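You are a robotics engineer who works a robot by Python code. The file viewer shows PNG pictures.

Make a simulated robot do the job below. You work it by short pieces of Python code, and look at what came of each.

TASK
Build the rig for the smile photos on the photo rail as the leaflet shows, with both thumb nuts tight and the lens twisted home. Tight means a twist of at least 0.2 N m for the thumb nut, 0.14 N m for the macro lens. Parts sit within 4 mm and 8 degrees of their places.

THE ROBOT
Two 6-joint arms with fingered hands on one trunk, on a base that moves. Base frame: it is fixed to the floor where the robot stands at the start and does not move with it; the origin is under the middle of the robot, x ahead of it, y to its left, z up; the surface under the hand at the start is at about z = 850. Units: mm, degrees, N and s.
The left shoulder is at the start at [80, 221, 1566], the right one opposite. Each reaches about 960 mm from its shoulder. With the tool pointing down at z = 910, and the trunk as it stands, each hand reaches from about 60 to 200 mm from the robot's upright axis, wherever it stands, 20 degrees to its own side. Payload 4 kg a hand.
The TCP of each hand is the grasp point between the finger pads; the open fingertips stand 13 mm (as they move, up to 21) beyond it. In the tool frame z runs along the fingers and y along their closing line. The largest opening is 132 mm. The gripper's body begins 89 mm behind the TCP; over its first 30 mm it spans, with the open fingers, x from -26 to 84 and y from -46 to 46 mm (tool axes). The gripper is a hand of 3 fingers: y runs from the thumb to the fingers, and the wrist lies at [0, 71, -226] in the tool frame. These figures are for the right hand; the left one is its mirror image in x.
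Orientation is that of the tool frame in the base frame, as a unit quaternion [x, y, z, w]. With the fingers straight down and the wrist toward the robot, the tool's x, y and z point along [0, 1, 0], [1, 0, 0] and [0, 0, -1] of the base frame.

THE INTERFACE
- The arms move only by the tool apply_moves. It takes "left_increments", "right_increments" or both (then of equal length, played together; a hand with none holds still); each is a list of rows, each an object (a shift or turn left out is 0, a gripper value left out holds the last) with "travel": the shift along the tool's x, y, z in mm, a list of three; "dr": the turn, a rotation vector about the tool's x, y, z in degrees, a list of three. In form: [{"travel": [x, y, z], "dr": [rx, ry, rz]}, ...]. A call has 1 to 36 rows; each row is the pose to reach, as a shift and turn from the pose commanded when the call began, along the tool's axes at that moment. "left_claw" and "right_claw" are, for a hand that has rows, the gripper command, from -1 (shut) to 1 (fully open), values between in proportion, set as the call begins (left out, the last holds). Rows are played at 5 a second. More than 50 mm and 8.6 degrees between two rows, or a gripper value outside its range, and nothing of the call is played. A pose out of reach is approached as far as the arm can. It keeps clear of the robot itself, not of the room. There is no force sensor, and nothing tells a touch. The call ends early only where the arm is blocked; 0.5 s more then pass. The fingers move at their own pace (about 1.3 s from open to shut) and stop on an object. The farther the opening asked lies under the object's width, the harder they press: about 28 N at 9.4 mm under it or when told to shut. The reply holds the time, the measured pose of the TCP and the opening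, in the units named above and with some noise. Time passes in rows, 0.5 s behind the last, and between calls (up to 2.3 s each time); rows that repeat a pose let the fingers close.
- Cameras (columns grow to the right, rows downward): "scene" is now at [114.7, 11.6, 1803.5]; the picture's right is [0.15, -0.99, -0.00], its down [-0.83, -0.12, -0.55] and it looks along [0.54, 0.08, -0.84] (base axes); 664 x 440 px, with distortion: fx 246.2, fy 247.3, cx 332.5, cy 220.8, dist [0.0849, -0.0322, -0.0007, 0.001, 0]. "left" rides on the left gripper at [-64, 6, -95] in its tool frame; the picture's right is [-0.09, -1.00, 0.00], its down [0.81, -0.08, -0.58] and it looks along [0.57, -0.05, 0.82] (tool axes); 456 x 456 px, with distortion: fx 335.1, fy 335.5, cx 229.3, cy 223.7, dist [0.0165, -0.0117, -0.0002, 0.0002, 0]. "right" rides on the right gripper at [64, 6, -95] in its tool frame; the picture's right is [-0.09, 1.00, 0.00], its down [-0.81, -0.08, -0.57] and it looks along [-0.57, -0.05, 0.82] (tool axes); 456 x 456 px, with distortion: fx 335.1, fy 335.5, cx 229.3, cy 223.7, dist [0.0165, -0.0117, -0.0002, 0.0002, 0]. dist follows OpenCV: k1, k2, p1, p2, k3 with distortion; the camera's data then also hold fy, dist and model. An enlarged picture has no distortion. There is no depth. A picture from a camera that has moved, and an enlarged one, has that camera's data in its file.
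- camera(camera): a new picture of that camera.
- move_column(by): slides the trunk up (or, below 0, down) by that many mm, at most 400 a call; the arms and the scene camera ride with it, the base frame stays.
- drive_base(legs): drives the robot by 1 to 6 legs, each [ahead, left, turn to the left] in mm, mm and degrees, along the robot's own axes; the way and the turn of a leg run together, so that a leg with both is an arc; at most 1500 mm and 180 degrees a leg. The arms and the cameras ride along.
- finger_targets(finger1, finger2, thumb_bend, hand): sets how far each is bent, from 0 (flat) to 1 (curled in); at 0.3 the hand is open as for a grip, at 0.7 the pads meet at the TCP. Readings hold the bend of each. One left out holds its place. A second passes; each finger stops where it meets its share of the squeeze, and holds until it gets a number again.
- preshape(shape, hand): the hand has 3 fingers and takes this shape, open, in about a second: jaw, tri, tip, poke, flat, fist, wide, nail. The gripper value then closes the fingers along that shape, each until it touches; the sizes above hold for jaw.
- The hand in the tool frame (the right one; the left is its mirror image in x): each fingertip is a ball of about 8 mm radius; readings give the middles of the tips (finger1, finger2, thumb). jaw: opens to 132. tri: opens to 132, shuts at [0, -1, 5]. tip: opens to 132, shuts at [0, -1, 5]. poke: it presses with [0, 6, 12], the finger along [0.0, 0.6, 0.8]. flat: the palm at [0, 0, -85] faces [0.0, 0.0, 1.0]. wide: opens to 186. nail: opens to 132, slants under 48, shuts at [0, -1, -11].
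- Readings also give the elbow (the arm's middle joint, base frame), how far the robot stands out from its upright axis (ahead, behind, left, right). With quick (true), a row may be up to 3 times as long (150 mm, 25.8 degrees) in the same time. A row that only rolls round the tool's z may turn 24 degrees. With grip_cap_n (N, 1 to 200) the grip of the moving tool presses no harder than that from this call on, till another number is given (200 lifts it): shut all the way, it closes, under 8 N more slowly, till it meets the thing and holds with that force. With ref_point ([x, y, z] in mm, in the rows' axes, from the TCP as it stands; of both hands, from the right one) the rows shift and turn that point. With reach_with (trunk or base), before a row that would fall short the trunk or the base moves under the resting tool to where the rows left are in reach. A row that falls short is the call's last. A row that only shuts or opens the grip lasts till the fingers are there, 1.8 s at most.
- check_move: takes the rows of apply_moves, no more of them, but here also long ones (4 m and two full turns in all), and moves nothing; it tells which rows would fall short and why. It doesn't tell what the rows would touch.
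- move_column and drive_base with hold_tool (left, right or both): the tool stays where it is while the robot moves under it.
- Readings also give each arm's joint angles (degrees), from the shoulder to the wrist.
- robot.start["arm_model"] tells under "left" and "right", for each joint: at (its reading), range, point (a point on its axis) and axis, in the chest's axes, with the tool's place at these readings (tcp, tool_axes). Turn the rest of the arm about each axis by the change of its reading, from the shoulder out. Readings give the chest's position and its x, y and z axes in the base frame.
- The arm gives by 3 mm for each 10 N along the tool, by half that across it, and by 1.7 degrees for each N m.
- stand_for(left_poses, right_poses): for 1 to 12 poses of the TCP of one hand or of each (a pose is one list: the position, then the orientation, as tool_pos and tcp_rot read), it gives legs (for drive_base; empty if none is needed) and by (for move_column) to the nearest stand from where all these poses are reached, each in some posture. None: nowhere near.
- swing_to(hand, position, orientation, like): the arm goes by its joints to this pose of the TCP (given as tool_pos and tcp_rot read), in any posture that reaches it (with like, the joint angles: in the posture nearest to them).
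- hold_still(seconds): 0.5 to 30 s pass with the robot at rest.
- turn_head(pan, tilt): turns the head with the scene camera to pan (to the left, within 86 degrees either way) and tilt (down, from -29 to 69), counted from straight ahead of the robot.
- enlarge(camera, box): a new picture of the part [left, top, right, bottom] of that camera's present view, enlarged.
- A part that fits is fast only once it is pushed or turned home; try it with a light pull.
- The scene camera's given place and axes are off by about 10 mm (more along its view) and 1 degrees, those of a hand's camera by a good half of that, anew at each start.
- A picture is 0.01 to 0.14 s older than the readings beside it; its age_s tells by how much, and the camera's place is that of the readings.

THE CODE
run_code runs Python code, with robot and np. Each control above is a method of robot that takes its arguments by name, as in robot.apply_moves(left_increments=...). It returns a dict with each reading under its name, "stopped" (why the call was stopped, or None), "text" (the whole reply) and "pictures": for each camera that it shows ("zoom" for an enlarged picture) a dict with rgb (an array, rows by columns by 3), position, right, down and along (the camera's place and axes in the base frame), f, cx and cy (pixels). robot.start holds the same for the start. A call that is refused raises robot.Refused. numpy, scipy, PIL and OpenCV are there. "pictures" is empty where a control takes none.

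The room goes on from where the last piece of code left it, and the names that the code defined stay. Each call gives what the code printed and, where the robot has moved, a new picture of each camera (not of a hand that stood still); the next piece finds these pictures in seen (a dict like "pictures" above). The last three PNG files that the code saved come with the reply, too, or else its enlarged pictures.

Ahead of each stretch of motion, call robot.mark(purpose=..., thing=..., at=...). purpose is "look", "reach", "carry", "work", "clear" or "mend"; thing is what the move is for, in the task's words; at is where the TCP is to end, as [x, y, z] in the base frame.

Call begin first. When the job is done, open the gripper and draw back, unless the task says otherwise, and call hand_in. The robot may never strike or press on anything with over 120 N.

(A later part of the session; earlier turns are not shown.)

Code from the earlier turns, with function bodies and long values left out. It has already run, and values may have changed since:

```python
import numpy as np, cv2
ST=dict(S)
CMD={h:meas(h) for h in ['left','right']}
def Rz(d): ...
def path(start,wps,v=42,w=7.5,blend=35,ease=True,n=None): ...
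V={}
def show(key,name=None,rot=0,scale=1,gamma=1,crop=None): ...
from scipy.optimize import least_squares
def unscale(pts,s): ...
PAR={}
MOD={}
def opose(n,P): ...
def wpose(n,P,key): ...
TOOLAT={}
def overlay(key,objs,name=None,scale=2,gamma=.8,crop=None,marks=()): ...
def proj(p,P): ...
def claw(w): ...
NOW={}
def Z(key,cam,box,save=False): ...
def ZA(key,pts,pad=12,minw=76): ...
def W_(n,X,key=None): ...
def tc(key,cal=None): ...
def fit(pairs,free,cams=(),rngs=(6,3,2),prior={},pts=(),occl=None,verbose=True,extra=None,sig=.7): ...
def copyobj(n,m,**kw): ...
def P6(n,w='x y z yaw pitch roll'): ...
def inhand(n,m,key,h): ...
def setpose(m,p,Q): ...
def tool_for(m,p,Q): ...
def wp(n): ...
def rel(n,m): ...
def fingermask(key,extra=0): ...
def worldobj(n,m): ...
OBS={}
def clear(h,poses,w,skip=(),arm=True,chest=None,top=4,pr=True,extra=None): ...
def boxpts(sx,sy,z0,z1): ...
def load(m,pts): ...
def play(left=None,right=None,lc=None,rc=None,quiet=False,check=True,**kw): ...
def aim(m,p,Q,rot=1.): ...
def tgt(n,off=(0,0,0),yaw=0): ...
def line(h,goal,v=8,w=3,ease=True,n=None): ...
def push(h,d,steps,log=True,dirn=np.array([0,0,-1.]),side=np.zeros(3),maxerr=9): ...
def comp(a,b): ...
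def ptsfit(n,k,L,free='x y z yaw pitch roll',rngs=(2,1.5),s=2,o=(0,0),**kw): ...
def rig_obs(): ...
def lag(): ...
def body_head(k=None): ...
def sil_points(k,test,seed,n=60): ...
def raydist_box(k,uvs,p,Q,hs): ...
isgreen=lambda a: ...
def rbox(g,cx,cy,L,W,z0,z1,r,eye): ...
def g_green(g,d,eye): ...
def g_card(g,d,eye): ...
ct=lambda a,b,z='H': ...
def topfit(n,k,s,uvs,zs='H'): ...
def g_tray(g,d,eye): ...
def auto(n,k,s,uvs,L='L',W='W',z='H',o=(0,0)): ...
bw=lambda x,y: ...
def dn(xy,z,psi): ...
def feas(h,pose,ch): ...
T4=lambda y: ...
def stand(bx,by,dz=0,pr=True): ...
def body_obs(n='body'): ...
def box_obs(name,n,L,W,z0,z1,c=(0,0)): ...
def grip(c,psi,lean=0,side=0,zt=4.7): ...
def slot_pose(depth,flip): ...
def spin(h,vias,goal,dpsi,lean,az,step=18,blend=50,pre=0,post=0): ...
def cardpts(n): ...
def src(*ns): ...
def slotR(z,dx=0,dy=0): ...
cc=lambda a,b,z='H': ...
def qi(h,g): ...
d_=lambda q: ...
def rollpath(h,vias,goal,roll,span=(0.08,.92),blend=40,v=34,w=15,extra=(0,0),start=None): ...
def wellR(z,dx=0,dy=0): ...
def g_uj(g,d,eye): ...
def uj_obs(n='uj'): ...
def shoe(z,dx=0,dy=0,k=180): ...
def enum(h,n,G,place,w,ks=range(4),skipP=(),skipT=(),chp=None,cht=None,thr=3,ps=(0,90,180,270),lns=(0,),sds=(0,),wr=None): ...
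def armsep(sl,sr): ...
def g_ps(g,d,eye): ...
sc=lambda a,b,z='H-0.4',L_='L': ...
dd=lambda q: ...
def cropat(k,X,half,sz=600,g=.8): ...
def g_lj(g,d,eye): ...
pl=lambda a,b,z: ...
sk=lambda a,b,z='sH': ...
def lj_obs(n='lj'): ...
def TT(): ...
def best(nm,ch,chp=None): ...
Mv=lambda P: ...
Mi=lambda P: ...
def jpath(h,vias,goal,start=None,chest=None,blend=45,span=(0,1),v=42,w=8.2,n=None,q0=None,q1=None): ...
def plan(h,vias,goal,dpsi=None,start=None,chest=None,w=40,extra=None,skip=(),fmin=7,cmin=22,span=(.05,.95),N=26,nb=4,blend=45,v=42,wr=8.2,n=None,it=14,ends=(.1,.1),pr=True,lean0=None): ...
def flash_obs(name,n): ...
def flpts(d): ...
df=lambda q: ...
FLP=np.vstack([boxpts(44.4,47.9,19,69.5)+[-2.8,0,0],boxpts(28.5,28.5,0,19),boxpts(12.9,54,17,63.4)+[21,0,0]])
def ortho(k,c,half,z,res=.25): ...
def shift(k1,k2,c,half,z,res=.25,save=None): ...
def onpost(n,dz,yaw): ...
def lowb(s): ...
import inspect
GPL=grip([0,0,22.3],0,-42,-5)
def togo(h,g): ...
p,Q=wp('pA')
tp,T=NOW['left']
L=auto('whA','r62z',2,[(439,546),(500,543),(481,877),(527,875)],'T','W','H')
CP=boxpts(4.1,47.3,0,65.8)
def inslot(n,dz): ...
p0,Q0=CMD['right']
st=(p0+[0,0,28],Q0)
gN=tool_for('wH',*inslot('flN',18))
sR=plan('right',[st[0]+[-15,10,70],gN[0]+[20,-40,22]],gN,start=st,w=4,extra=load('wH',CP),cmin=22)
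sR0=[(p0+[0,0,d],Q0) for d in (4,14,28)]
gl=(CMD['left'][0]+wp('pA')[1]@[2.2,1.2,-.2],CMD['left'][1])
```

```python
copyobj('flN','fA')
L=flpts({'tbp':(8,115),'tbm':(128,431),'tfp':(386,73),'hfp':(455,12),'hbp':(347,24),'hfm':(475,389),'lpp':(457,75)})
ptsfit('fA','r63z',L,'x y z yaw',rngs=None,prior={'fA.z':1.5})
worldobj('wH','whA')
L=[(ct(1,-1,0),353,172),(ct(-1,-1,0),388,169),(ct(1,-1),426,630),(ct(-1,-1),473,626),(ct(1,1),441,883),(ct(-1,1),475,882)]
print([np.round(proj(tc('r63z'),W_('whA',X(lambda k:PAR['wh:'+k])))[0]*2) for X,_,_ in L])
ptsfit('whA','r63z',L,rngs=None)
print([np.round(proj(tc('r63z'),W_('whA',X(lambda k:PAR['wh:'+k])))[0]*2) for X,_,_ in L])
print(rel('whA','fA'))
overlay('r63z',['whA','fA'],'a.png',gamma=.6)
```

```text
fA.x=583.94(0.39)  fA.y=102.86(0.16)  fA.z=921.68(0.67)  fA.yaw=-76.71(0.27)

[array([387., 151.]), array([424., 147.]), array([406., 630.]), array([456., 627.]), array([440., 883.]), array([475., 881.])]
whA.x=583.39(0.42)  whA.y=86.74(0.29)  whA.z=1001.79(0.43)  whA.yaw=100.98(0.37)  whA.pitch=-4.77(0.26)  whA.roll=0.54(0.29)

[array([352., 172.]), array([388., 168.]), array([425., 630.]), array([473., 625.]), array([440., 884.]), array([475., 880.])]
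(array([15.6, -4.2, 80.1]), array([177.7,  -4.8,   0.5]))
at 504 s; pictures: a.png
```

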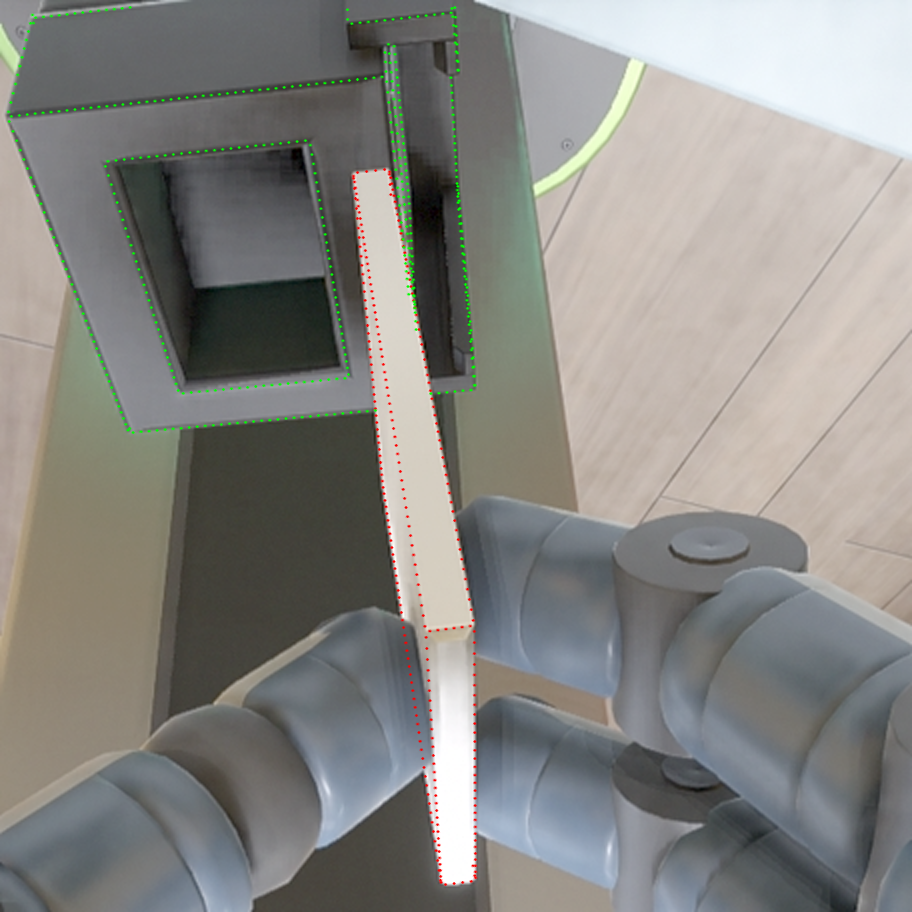

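```python
print(rel('wH','fA'))
ZA('s65',np.array([W_('fA',[a,b,c]) for a in(-25,30) for b in (-30,30) for c in (40,150)]),pad=3,minw=50)
overlay('s65',['whA','fA'],'a.png',scale=1.5);show('s65','b.png',scale=1.5,gamma=.7)
Z('r63y','right',[195,0,265,70]);show('r63y','c.png',scale=2,gamma=.55)
```

```text
(array([20.5, -1.4, 81.2]), array([179.5,   0.1,  -0.2]))
at 504 s; pictures: a.png, b.png, c.png
```

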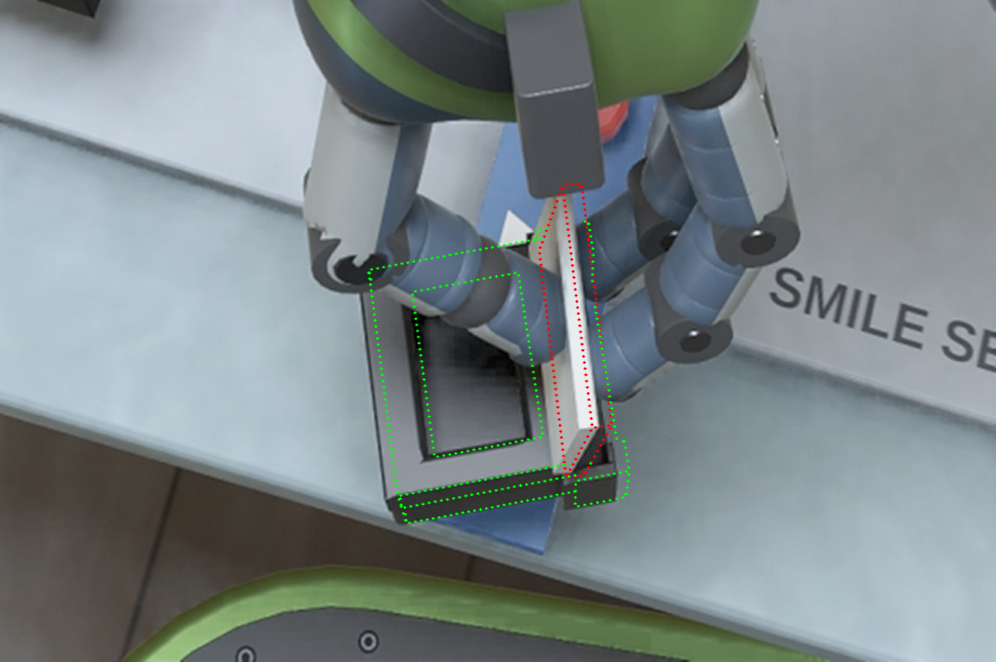

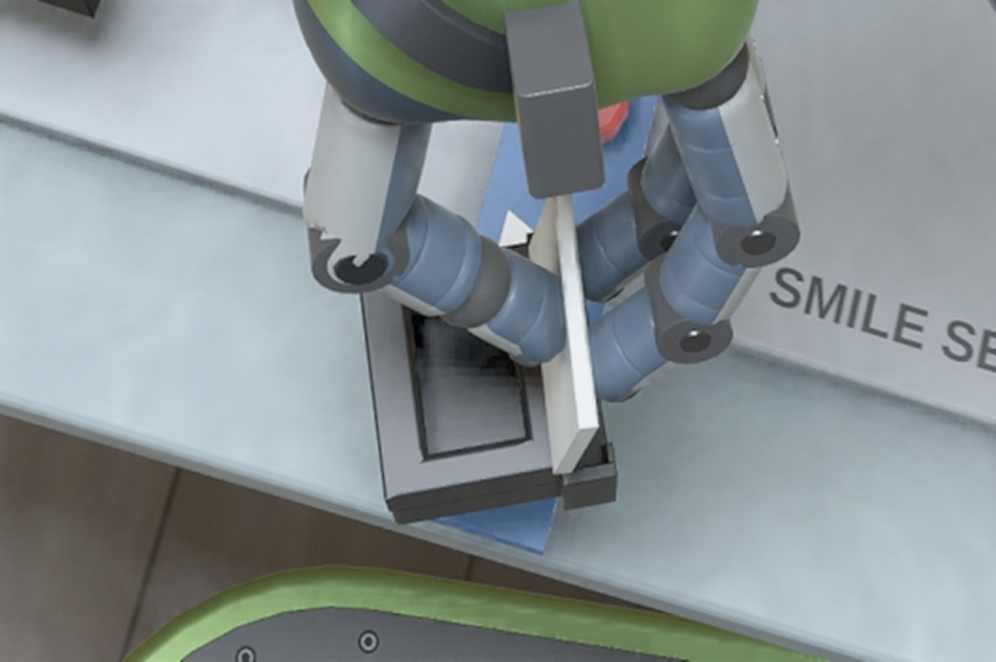

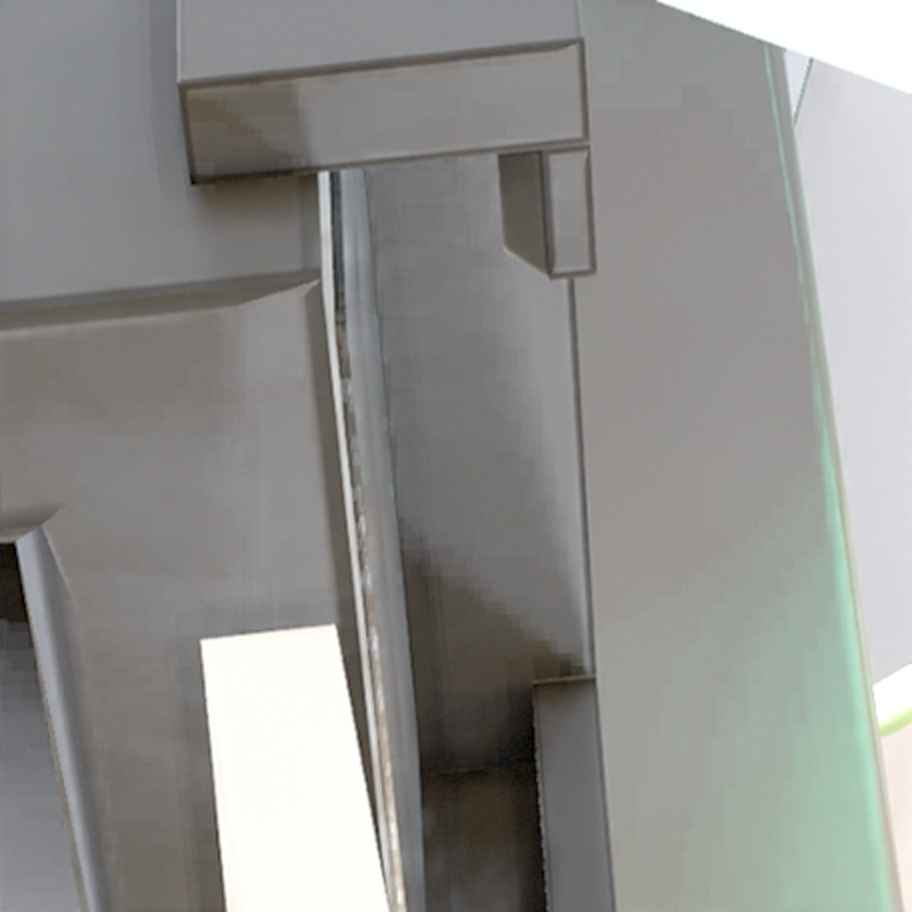

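```python
def joint(obs,free,prior={},offs=(),sig={},pr=True):
    """obs: list of (obj,key,scale,[(X,u,v)]); keys in offs get a free picture shift"""
    x0=np.r_[[PAR[k] for k in free],np.zeros(2*len(offs))];C={k:tc(k) for _,k,_,_ in obs}
    def res(x,sep=False):
        P=dict(PAR);P.update(zip(free,x));out=[]
        for n,k,s,L in obs:
            p,Q=wpose(n,P,k);o=x[len(free)+2*offs.index(k):][:2] if k in offs else 0
            for X,u,v in L:
                X=X(lambda kk:P[MOD[n]['type']+':'+kk]) if callable(X) else np.array(X,float);out.append((proj(C[k],p+Q@X)[0]+o-unscale((u,v),s))/sig.get(k,.8))
        if sep: return out
        for i,k in enumerate(free):
            q=prior.get(k,30.);mu,sg=(x0[i],q) if np.isscalar(q) else q;out.append([(x[i]-mu)/sg])
        return np.concatenate(out)
    s=least_squares(res,x0);PAR.update(zip(free,s.x));sd=np.sqrt(np.diag(np.linalg.pinv(s.jac.T@s.jac)))
    if pr: print('  '.join('%s=%.2f(%.2f)'%(k,s.x[i],sd[i]) for i,k in enumerate(free)),'offs',s.x[len(free):],'\nres',np.round([np.linalg.norm(e) for e in res(s.x,True)],1))
Lf=flpts({'tbp':(8,115),'tbm':(128,431),'tfp':(386,73),'hfp':(455,12),'hbp':(347,24),'hfm':(475,389),'lpp':(457,75)})
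Lfs=flpts({'tbm':(385,499),'hfm':(616,473),'hbm':(564,483),'hfbm':(617,501),'bbm':(398,523)})
Lcs=[(ct(1,1),578,430),(ct(-1,1),598,427),(ct(1,1,0),553,474),(ct(-1,1,0),572,472)]
joint([('fA','r63z',2,Lf),('whA','r63z',2,L),('fA','s65',1.5,Lfs),('whA','s65',1.5,Lcs)],P6('fA','x y z yaw')+P6('whA','x y z yaw pitch roll')+['wh:W','wh:H','wh:T'],prior={'wh:W':(47,.6),'wh:T':.4,'whA.roll':(0,1.)},offs=['s65'],sig={'s65':1.2})
print(rel('whA','fA'))
```

```text
fA.x=583.96(0.23)  fA.y=102.84(0.08)  fA.z=921.70(0.39)  fA.yaw=-76.69(0.13)  whA.x=584.41(0.37)  whA.y=86.93(0.14)  whA.z=1003.53(0.69)  whA.yaw=100.92(0.18)  whA.pitch=-4.82(0.13)  whA.roll=0.02(0.22)  wh:W=47.66(0.33)  wh:H=64.31(0.59)  wh:T=3.94(0.12) offs [-7.6  1.9] 
res [0.4 0.6 0.9 0.1 0.3 0.2 1.  0.3 0.4 0.8 0.4 0.9 1.5 0.7 0.8 0.1 1.8 2.4 1.3 0.7 0.6 0.4]
(array([15.6, -3.2, 81.8]), array([177.6,  -4.8,   0. ]))
at 504 s; pictures: none, as the robot has not moved
```

```python
Z('r63x','right',[212,78,262,128]);show('r63x','c.png',scale=2,gamma=.55)
ZA('s65b',np.array([W_('flF',[a,b,c]) for a in(10,30) for b in (-28,28) for c in (20,66)]),pad=1,minw=20)
show('s65b','b.png',scale=1.5,gamma=.6)
```

```text
at 504 s; pictures: c.png, b.png
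```

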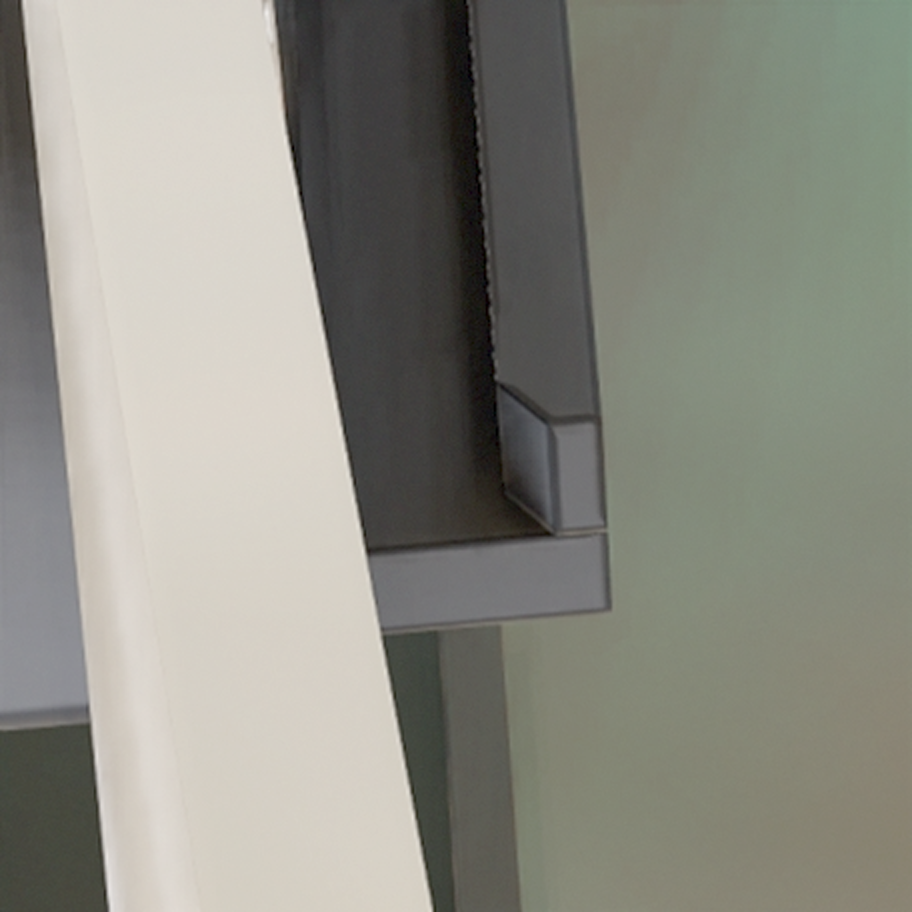

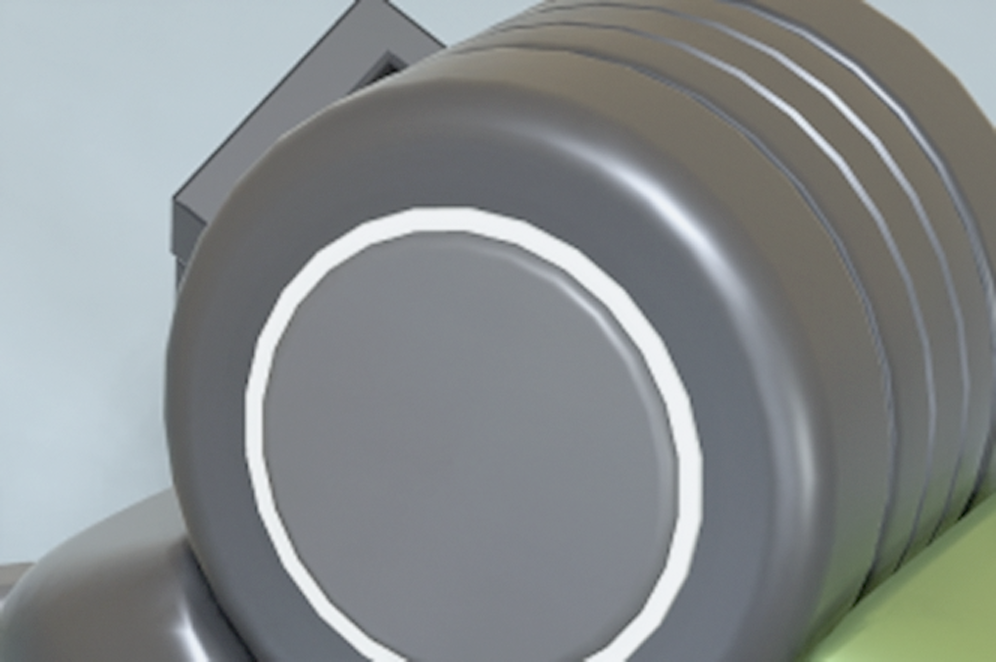

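```python
inhand('whA','wH','r63z','right');CP=boxpts(4,47.7,0,64.3)
def inslot(n,dz,x=22.0,y=0): return tgt(n,(x,y,63.5+dz),180)
g1=aim('wH',*inslot('fA',11,23.2));g2=aim('wH',*inslot('fA',2.5,23.0));print(qi('right',g1),qi('right',g2))
robot.mark(purpose='carry',thing='white card',at=[float(v) for v in g2[0]])
play(right=path(CMD['right'],[g1,g2],v=5,w=2.5,blend=3))
worldobj('wH','whA')
Z('r64z','right',[110,0,370,260]);overlay('r64z',['whA','fA'],'a.png',gamma=.6);show('r64z','c.png',scale=2,gamma=.6)
ZA('s66',np.array([W_('fA',[a,b,c]) for a in(-25,30) for b in (-30,30) for c in (40,130)]),pad=3,minw=40)
show('s66','b.png',scale=1.5,gamma=.7)
```

```text
([-42.0, -5.0, 0.0, 111.0, 43.0, -106.0, 134.0], 8.9) ([-42.0, -5.0, 0.0, 110.0, 43.0, -105.0, 133.0], 9.9)
right pos [ 591.7   79.3 1046.3] err [-0.6  0.3 -0.8] rot err [-0.12, -0.17, 0.09] w 1.3 t 505.2
at 505 s; pictures: scene, right, a.png, c.png, b.png
```

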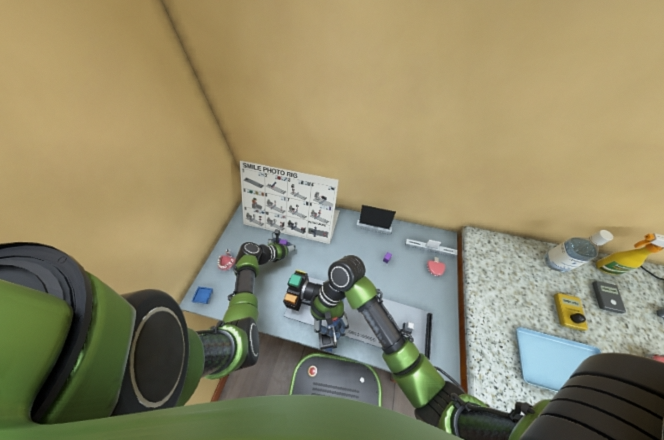

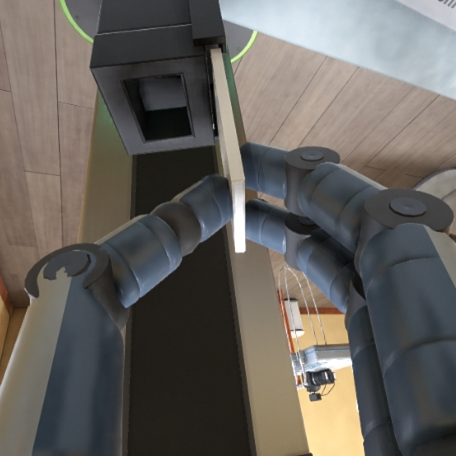

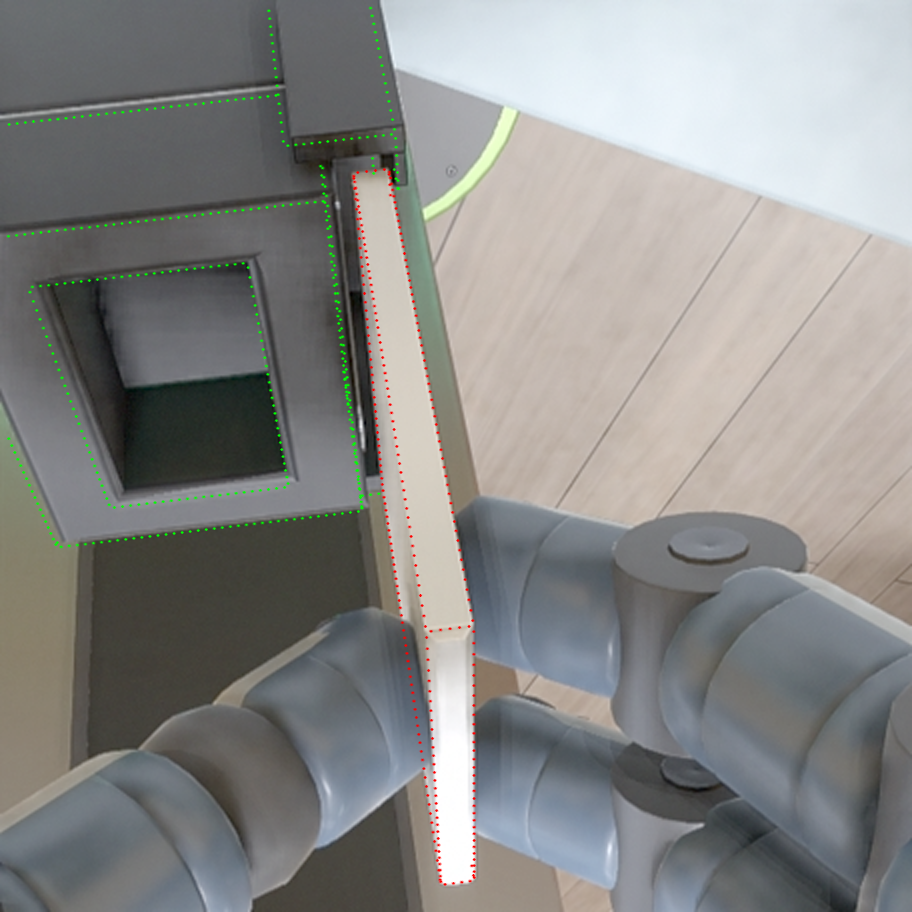

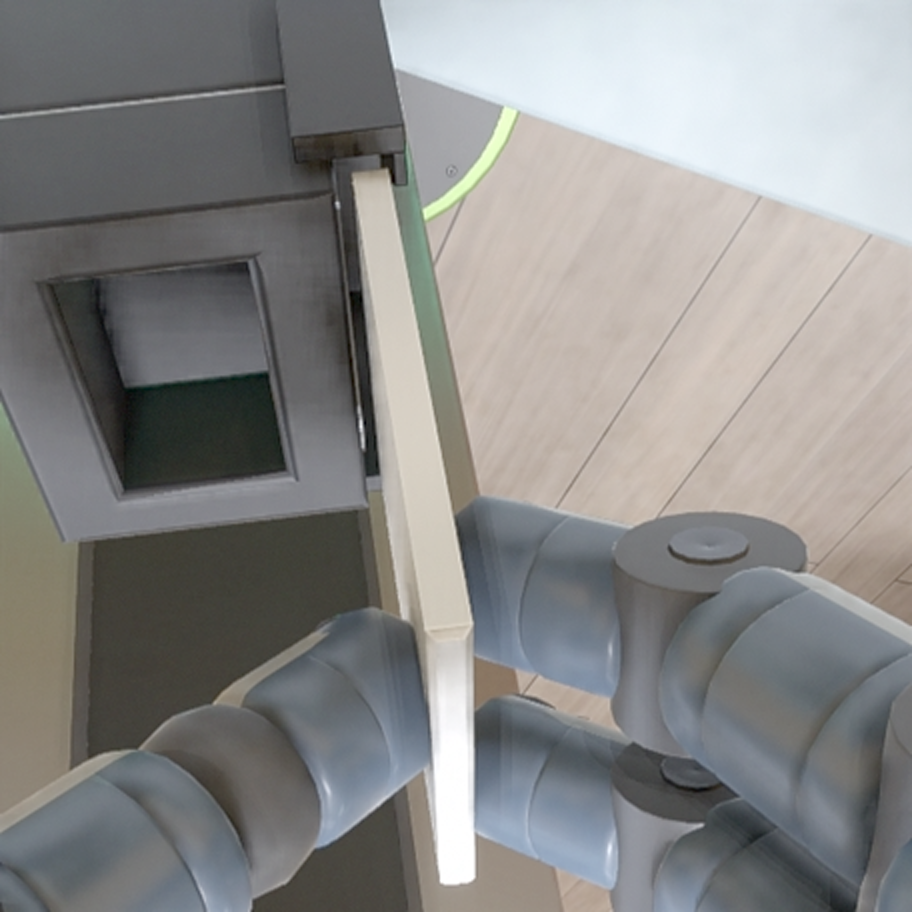

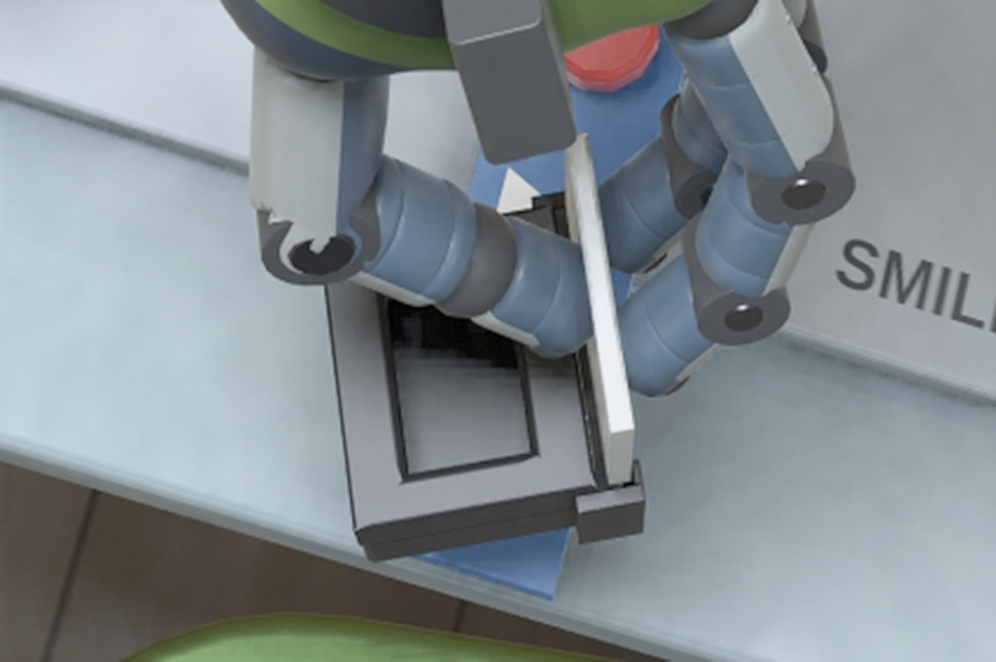

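```python
Lf=flpts({'tbm':(64,542),'tfp':(334,193),'tfm':(367,506),'hfp':(403,125),'hbp':(291,137),'lpp':(407,184)})
Lfs=flpts({'tbm':(355,530),'hfm':(644,502),'hbm':(578,515),'hfbm':(644,532),'tfm':(594,485)})
Lcs=[(ct(1,1),611,433),(ct(-1,1),634,430),(ct(1,1,0),609,484),(ct(-1,1,0),631,481)]
joint([('fA','r64z',2,Lf),('whA','r64z',2,L),('fA','s66',1.5,Lfs),('whA','s66',1.5,Lcs)],P6('fA','x y z yaw')+P6('whA','x y z yaw pitch roll')+['wh:W','wh:H'],prior={'wh:W':(47.7,.3),'wh:H':.5,'whA.roll':.3,'fA.z':1.5},offs=['s66'],sig={'s66':1.2})
print(rel('whA','fA'))
ZA('s66b',np.array([W_('fA',[a,b,c]) for a in(15,30) for b in (-28,-15) for c in (55,70)]),pad=0,minw=12)
show('s66b','b.png',scale=1.5,gamma=.7)
Z('r64y','right',[190,25,240,75]);show('r64y','c.png',scale=2,gamma=.55)
```

```text
fA.x=584.96(0.26)  fA.y=102.03(0.10)  fA.z=921.85(0.39)  fA.yaw=-76.56(0.15)  whA.x=590.42(0.28)  whA.y=79.48(0.15)  whA.z=988.04(0.46)  whA.yaw=103.49(0.17)  whA.pitch=0.08(0.12)  whA.roll=0.01(0.14)  wh:W=47.69(0.22)  wh:H=63.95(0.34) offs [-13.1   9. ] 
res [0.9 1.2 1.3 0.4 0.7 0.8 0.1 0.7 0.8 0.4 1.  1.2 1.2 1.2 1.3 2.2 1.4 0.7 1.2 0.9 0.4]
(array([23.2,  0.1, 66.2]), array([-179.9,    0.1,    0. ]))
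at 505 s; pictures: b.png, c.png
```

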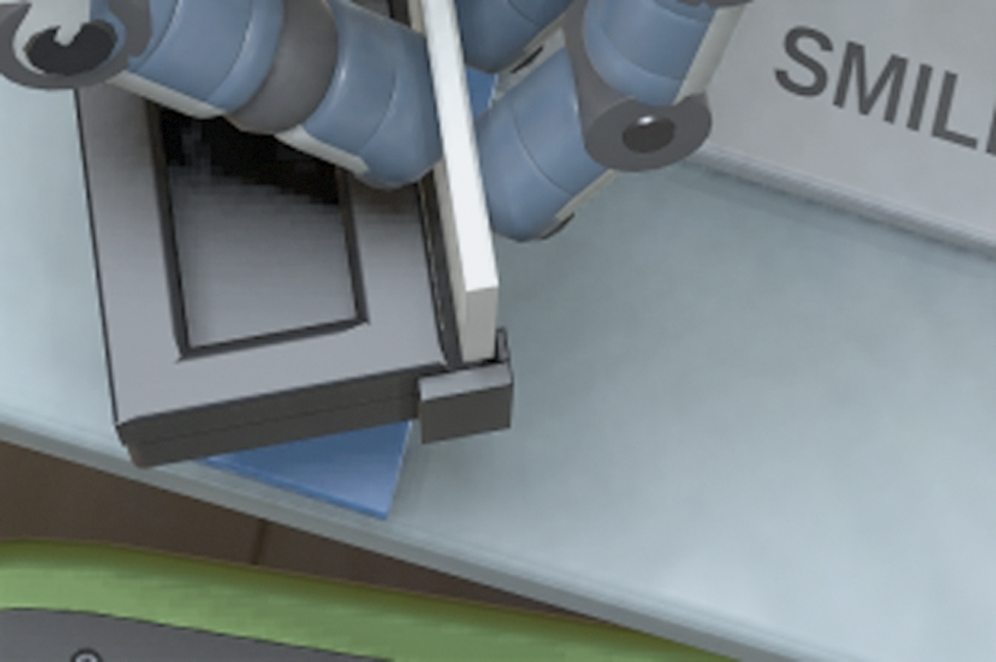

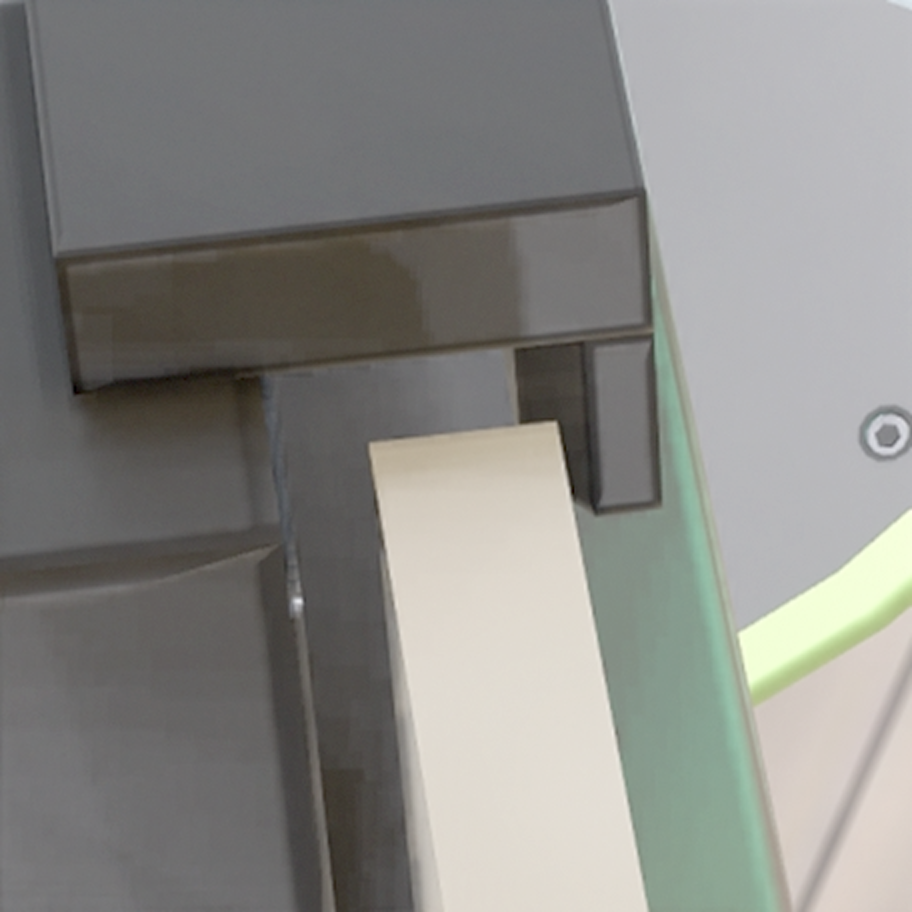

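```python
inhand('whA','wH','r64z','right')
robot.mark(purpose='carry',thing='white card',at=[float(v) for v in CMD['right'][0]-[0,0,34]])
push('right',None,[8],side=wp('fA')[1]@[-1.2,-.1,0])
worldobj('wH','whA');print(rel('whA','fA'))
Z('r65z','right',[110,0,370,260]);overlay('r65z',['whA','fA'],'a.png',gamma=.6)
```

```text
cmd 1039.1 meas 1037.5 give -1.6 err [-2.9  0.9 -1.6] w 1.3 [[11.5, 6.2, 5.3], [-11.7, 6.7, 4.3], [0.0, -7.3, 2.3]]
(array([21. , -2.1, 57.4]), array([180. ,   0.1,  -0. ]))
at 506 s; pictures: scene, right, a.png
```

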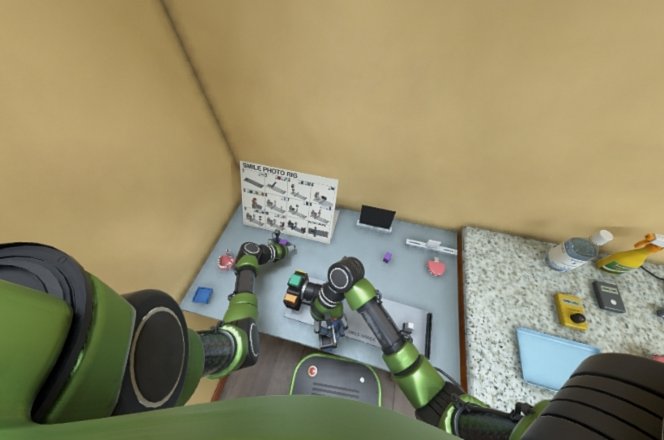

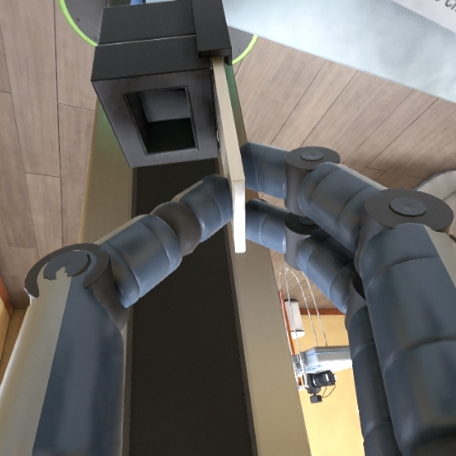

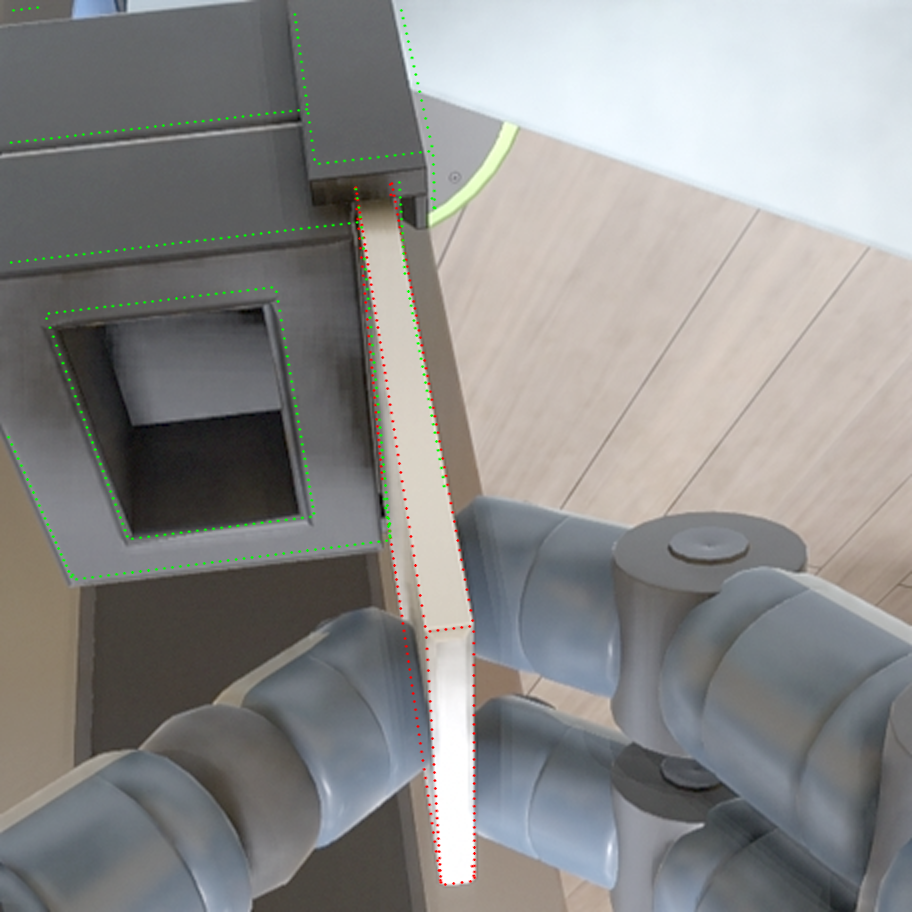

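```python
play(right=line('right',(CMD['right'][0]+[0,0,-29],CMD['right'][1]),v=9))
worldobj('wH','whA');print(rel('whA','fA'))
Z('r66z','right',[90,30,350,290]);overlay('r66z',['whA','fA'],'a.png',gamma=.6)
Z('l67z','left',[130,110,330,310])
Lp=auto('pA','l67z',2,[(143,181),(583,224),(552,529),(97,481)])+auto('pA','l67z',2,[(533,571)],z=0)
fingermask('l67z');ptsfit('pA','l67z',Lp,prior={'pA.z':1.},rngs=(2,1.5));overlay('l67z',['pA'],'b.png')
```

```text
right pos [ 590.4   81.4 1009.7] err [-1.5  1.2 -0.4] rot err [-0.23, -0.17, -0.06] w 1.3 t 507.5
(array([21. , -0.7, 29.6]), array([179.9,   0.2,   0. ]))
pA.x=962.97(0.03)  pA.y=328.67(0.12)  pA.z=852.30(0.16)  pA.yaw=83.86(0.11)  pA.pitch=-0.14(0.23)  pA.roll=-0.28(0.08)
pA/l67z n91 m0.11
at 507 s; pictures: scene, right, a.png, b.png
```

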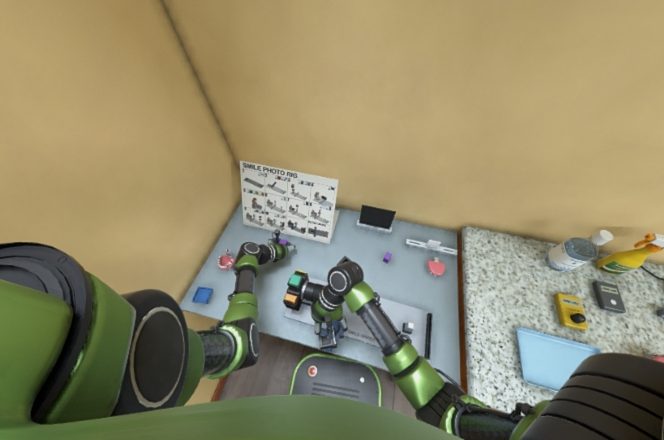

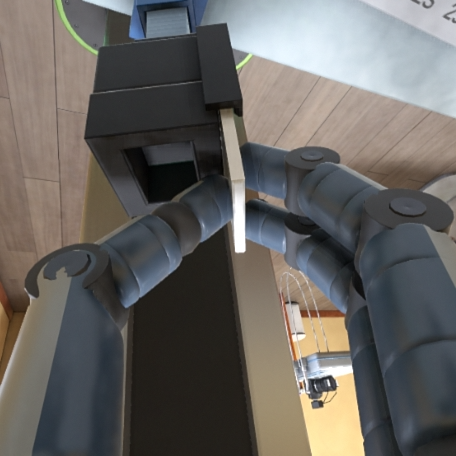

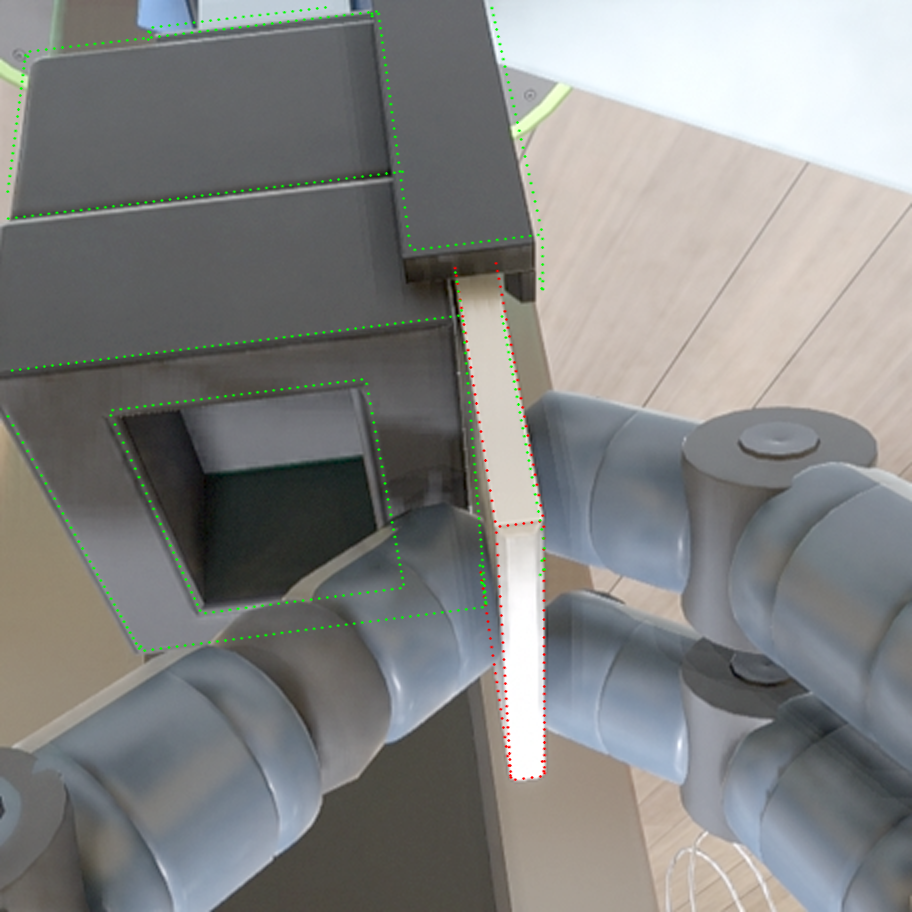

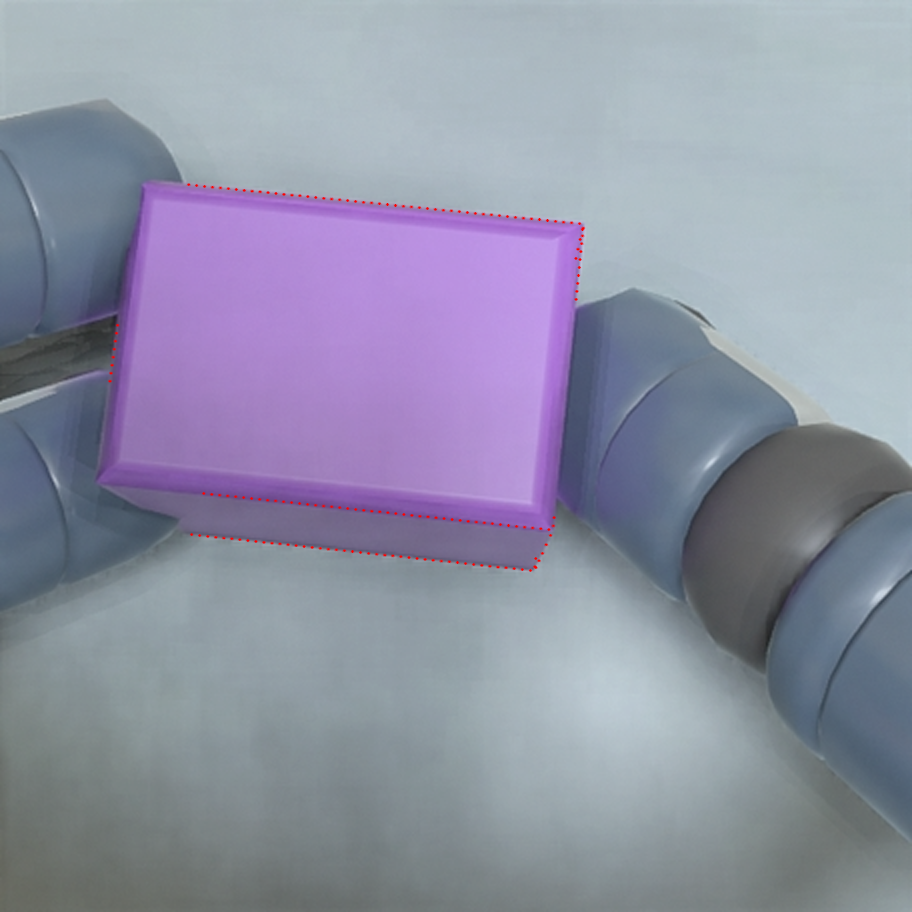

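```python
inhand('pA','pH','l67z','left')
robot.mark(purpose='clear',thing='white card',at=[float(v) for v in CMD['right'][0]+[0,0,3]])
p0,Q0=CMD['right']
play(right=[(p0,Q0),(p0+[0,0,3],Q0)],rc=claw(20))
copyobj('wh1','cN',parent='fA');setpose('cN',[22,0,21.6],Rz(180))
V['r67']=robot.camera(camera='right')['pictures']['right'];TOOLAT['r67']=dict(NOW)
Z('r67z','right',[90,0,350,260]);overlay('r67z',['cN','fA','pNw' if 'pNw' in MOD else 'sN','sN'],'a.png',gamma=.6)
```

```text
right pos [ 589.8   81.3 1011.6] err [-2.   1.1 -1.5] rot err [-0.16, -0.23, 0.05] w 19.6 t 509.1
at 509 s; pictures: scene, right, a.png
```

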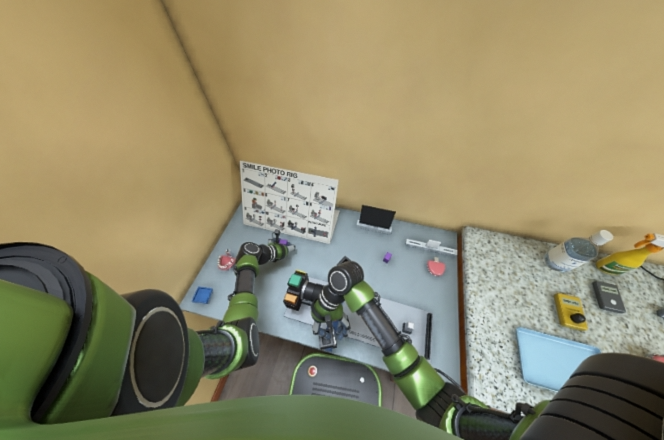

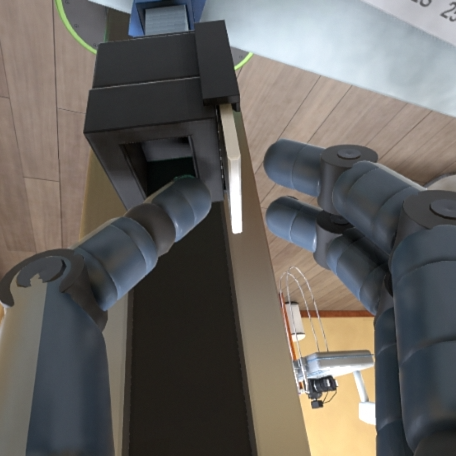

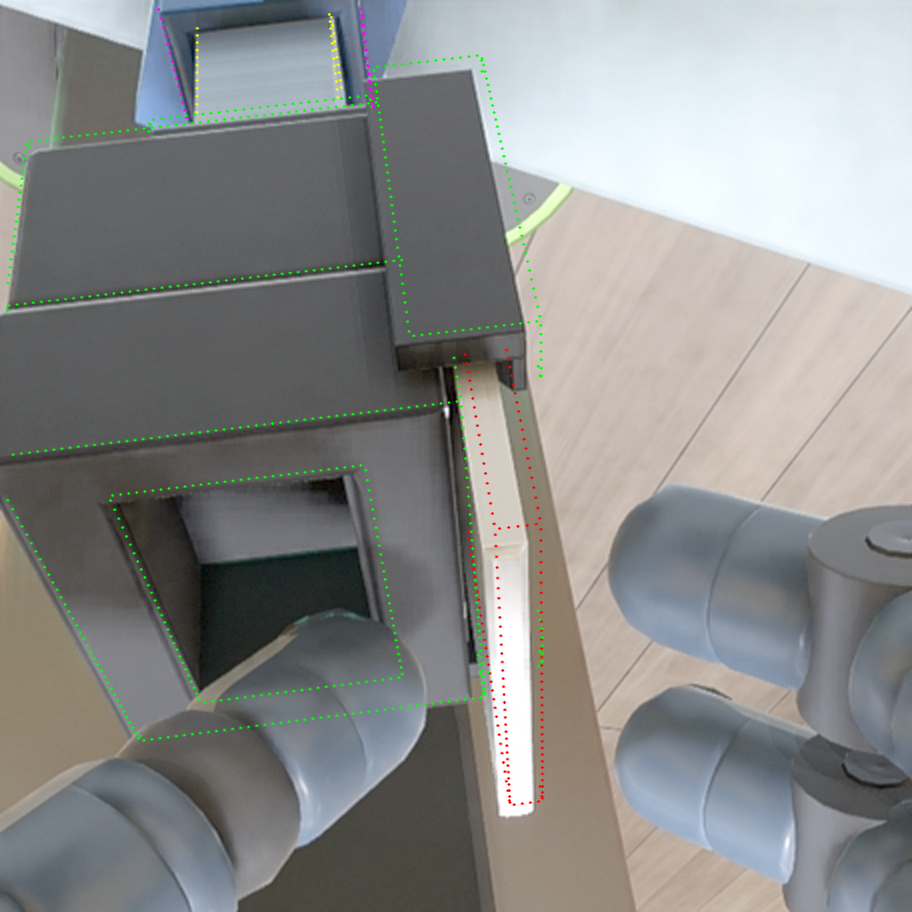

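```python
Lf=flpts({'tfp':(446,408),'hfp':(523,331),'hbp':(396,345),'lpp':(526,386),'hfbp':(472,70),'tfm':(468,704)})
Lc=[(ct(1,-1),483,545),(ct(-1,-1),528,540),(ct(1,1),499,816),(ct(-1,1),533,813)]
joint([('fA','r67z',2,Lf),('cN','r67z',2,Lc)],P6('fA','x y z yaw')+P6('cN','x y z'),prior={'cN.y':.4,'fA.z':1.})
PAR['flN.x']=584.3;PAR['flN.y']=102.6;PAR['flN.yaw']=-76.7;flash_obs('flashN','flN')
MOD['cN']['parent']='flN'
box_obs('cardN','flN',4,47.7,21,88,(22,0))
for k in ('purL',): OBS.pop(k,None)
PAR['wh2.z']=855.6;PAR['wh2.x']+=1;PAR['wh2.y']+=-.5
print(opose('wH',PAR))
# second card: same grip, corrected for the tilt that the first one took
GW=grip([0,0,55],180,-24)
gR=comp(wp('wh2'),GW);print(qi('right',gR));clear('right',[gR],20,skip=('wh2',))
p0,Q0=CMD['right'];st=(p0+[0,0,22],Q0);preR=(gR[0]+[0,0,36],gR[1])
sR=plan('right',[st[0]+[15,-35,25],preR[0]+[-20,15,50]],preR,start=st,w=20)
BP=boxpts(31.9,21.9,0,34)
def inwell(n,dz,yaw=90): return tgt(n,(-2.9,0,69.4+dz),yaw)
gN=tool_for('pH',*inwell('flN',12));print(qi('left',gN))
pl,Ql=CMD['left'];stl=(pl+[0,0,14],Ql)
sL=plan('left',[stl[0]+[-20,0,150],gN[0]+[0,70,35]],gN,start=stl,w=30,extra=load('pH',BP),fmin=6)
```

```text
fA.x=583.60(0.27)  fA.y=103.36(0.13)  fA.z=921.62(0.34)  fA.yaw=-77.02(0.15)  cN.x=22.33(0.11)  cN.y=0.12(0.34)  cN.z=22.61(0.34) offs [] 
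res [0.3 1.5 0.8 2.5 2.9 2.7 0.5 0.7 0.3 1.4]
(array([22.4, -5.7, 53.5]), array([[ 0. , -0.9, -0.4],
       [-1. , -0. ,  0.1],
       [-0.1,  0.4, -0.9]]))
([22.0, 32.0, 0.0, 35.0, 47.0, -40.0, 143.0], np.float64(22.9))
clear right [('cstand', (25.9, 'f0', 0)), ('ujaw5', (35.2, 'f0', 0)), ('counter', (44.4, 'cam0', 0)), ('ujaw', (45.2, 'f1', 0))]
right rows 18 min margin 7 at 1 max step 9 elbow 249 minJ4 48 end q [ 22.5  28.3   0.   48.2  40.6 -46.7 152.6]
clear right [('wh2', (17.8, 'f0', 16)), ('cardN', (34.6, 't0', 0)), ('flashN', (52.7, 't0', 0))]
([-3.0, -37.0, 0.0, 123.0, 47.0, -108.0, 11.0], 6.9)
left rows 16 min margin 1 at 13 max step 14 elbow 205 minJ4 72 end q [  -3.7  -37.3    0.   123.3   47.3 -107.4   11.7]
clear left [('flashN', (11.9, 'load', 14)), ('cardN', (12.0, 'load', 14)), ('flashNh', (19.1, 'load', 14))]
at 509 s; pictures: none, as the robot has not moved
```

```python
sL=plan('left',[stl[0]+[-40,0,110],np.array([640,270,1040.]),gN[0]+[0,60,12]],gN,start=stl,w=30,extra=load('pH',BP),fmin=7,ends=(.1,.2),it=20)
print(np.array([p for p,Q in sL]).round())
SL=[(pl+[0,0,4],Ql),stl]+sL;SR=[(p0+[0,0,9],Q0),st]+sR
armsep(SL,SR)
```

```text
left rows 18 min margin -4 at 15 max step 12 elbow 160 minJ4 72 end q [  -3.7  -37.3    0.   123.3   47.3 -107.4   11.7]
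clear left [('flashN', (11.9, 'load', 16)), ('cardN', (12.0, 'load', 16)), ('flashNh', (19.1, 'load', 16))]
[[ 956.  328.  908.]
 [ 938.  323.  942.]
 [ 921.  318.  978.]
 [ 895.  314. 1009.]
 [ 861.  311. 1030.]
 [ 825.  308. 1050.]
 [ 789.  302. 1066.]
 [ 751.  290. 1076.]
 [ 715.  272. 1078.]
 [ 681.  250. 1075.]
 [ 653.  221. 1066.]
 [ 631.  192. 1056.]
 [ 615.  176. 1047.]
 [ 603.  171. 1042.]
 [ 593.  172. 1039.]
 [ 583.  151. 1036.]
 [ 582.  121. 1030.]
 [ 582.  107. 1027.]]
at 509 s; pictures: none, as the robot has not moved
```

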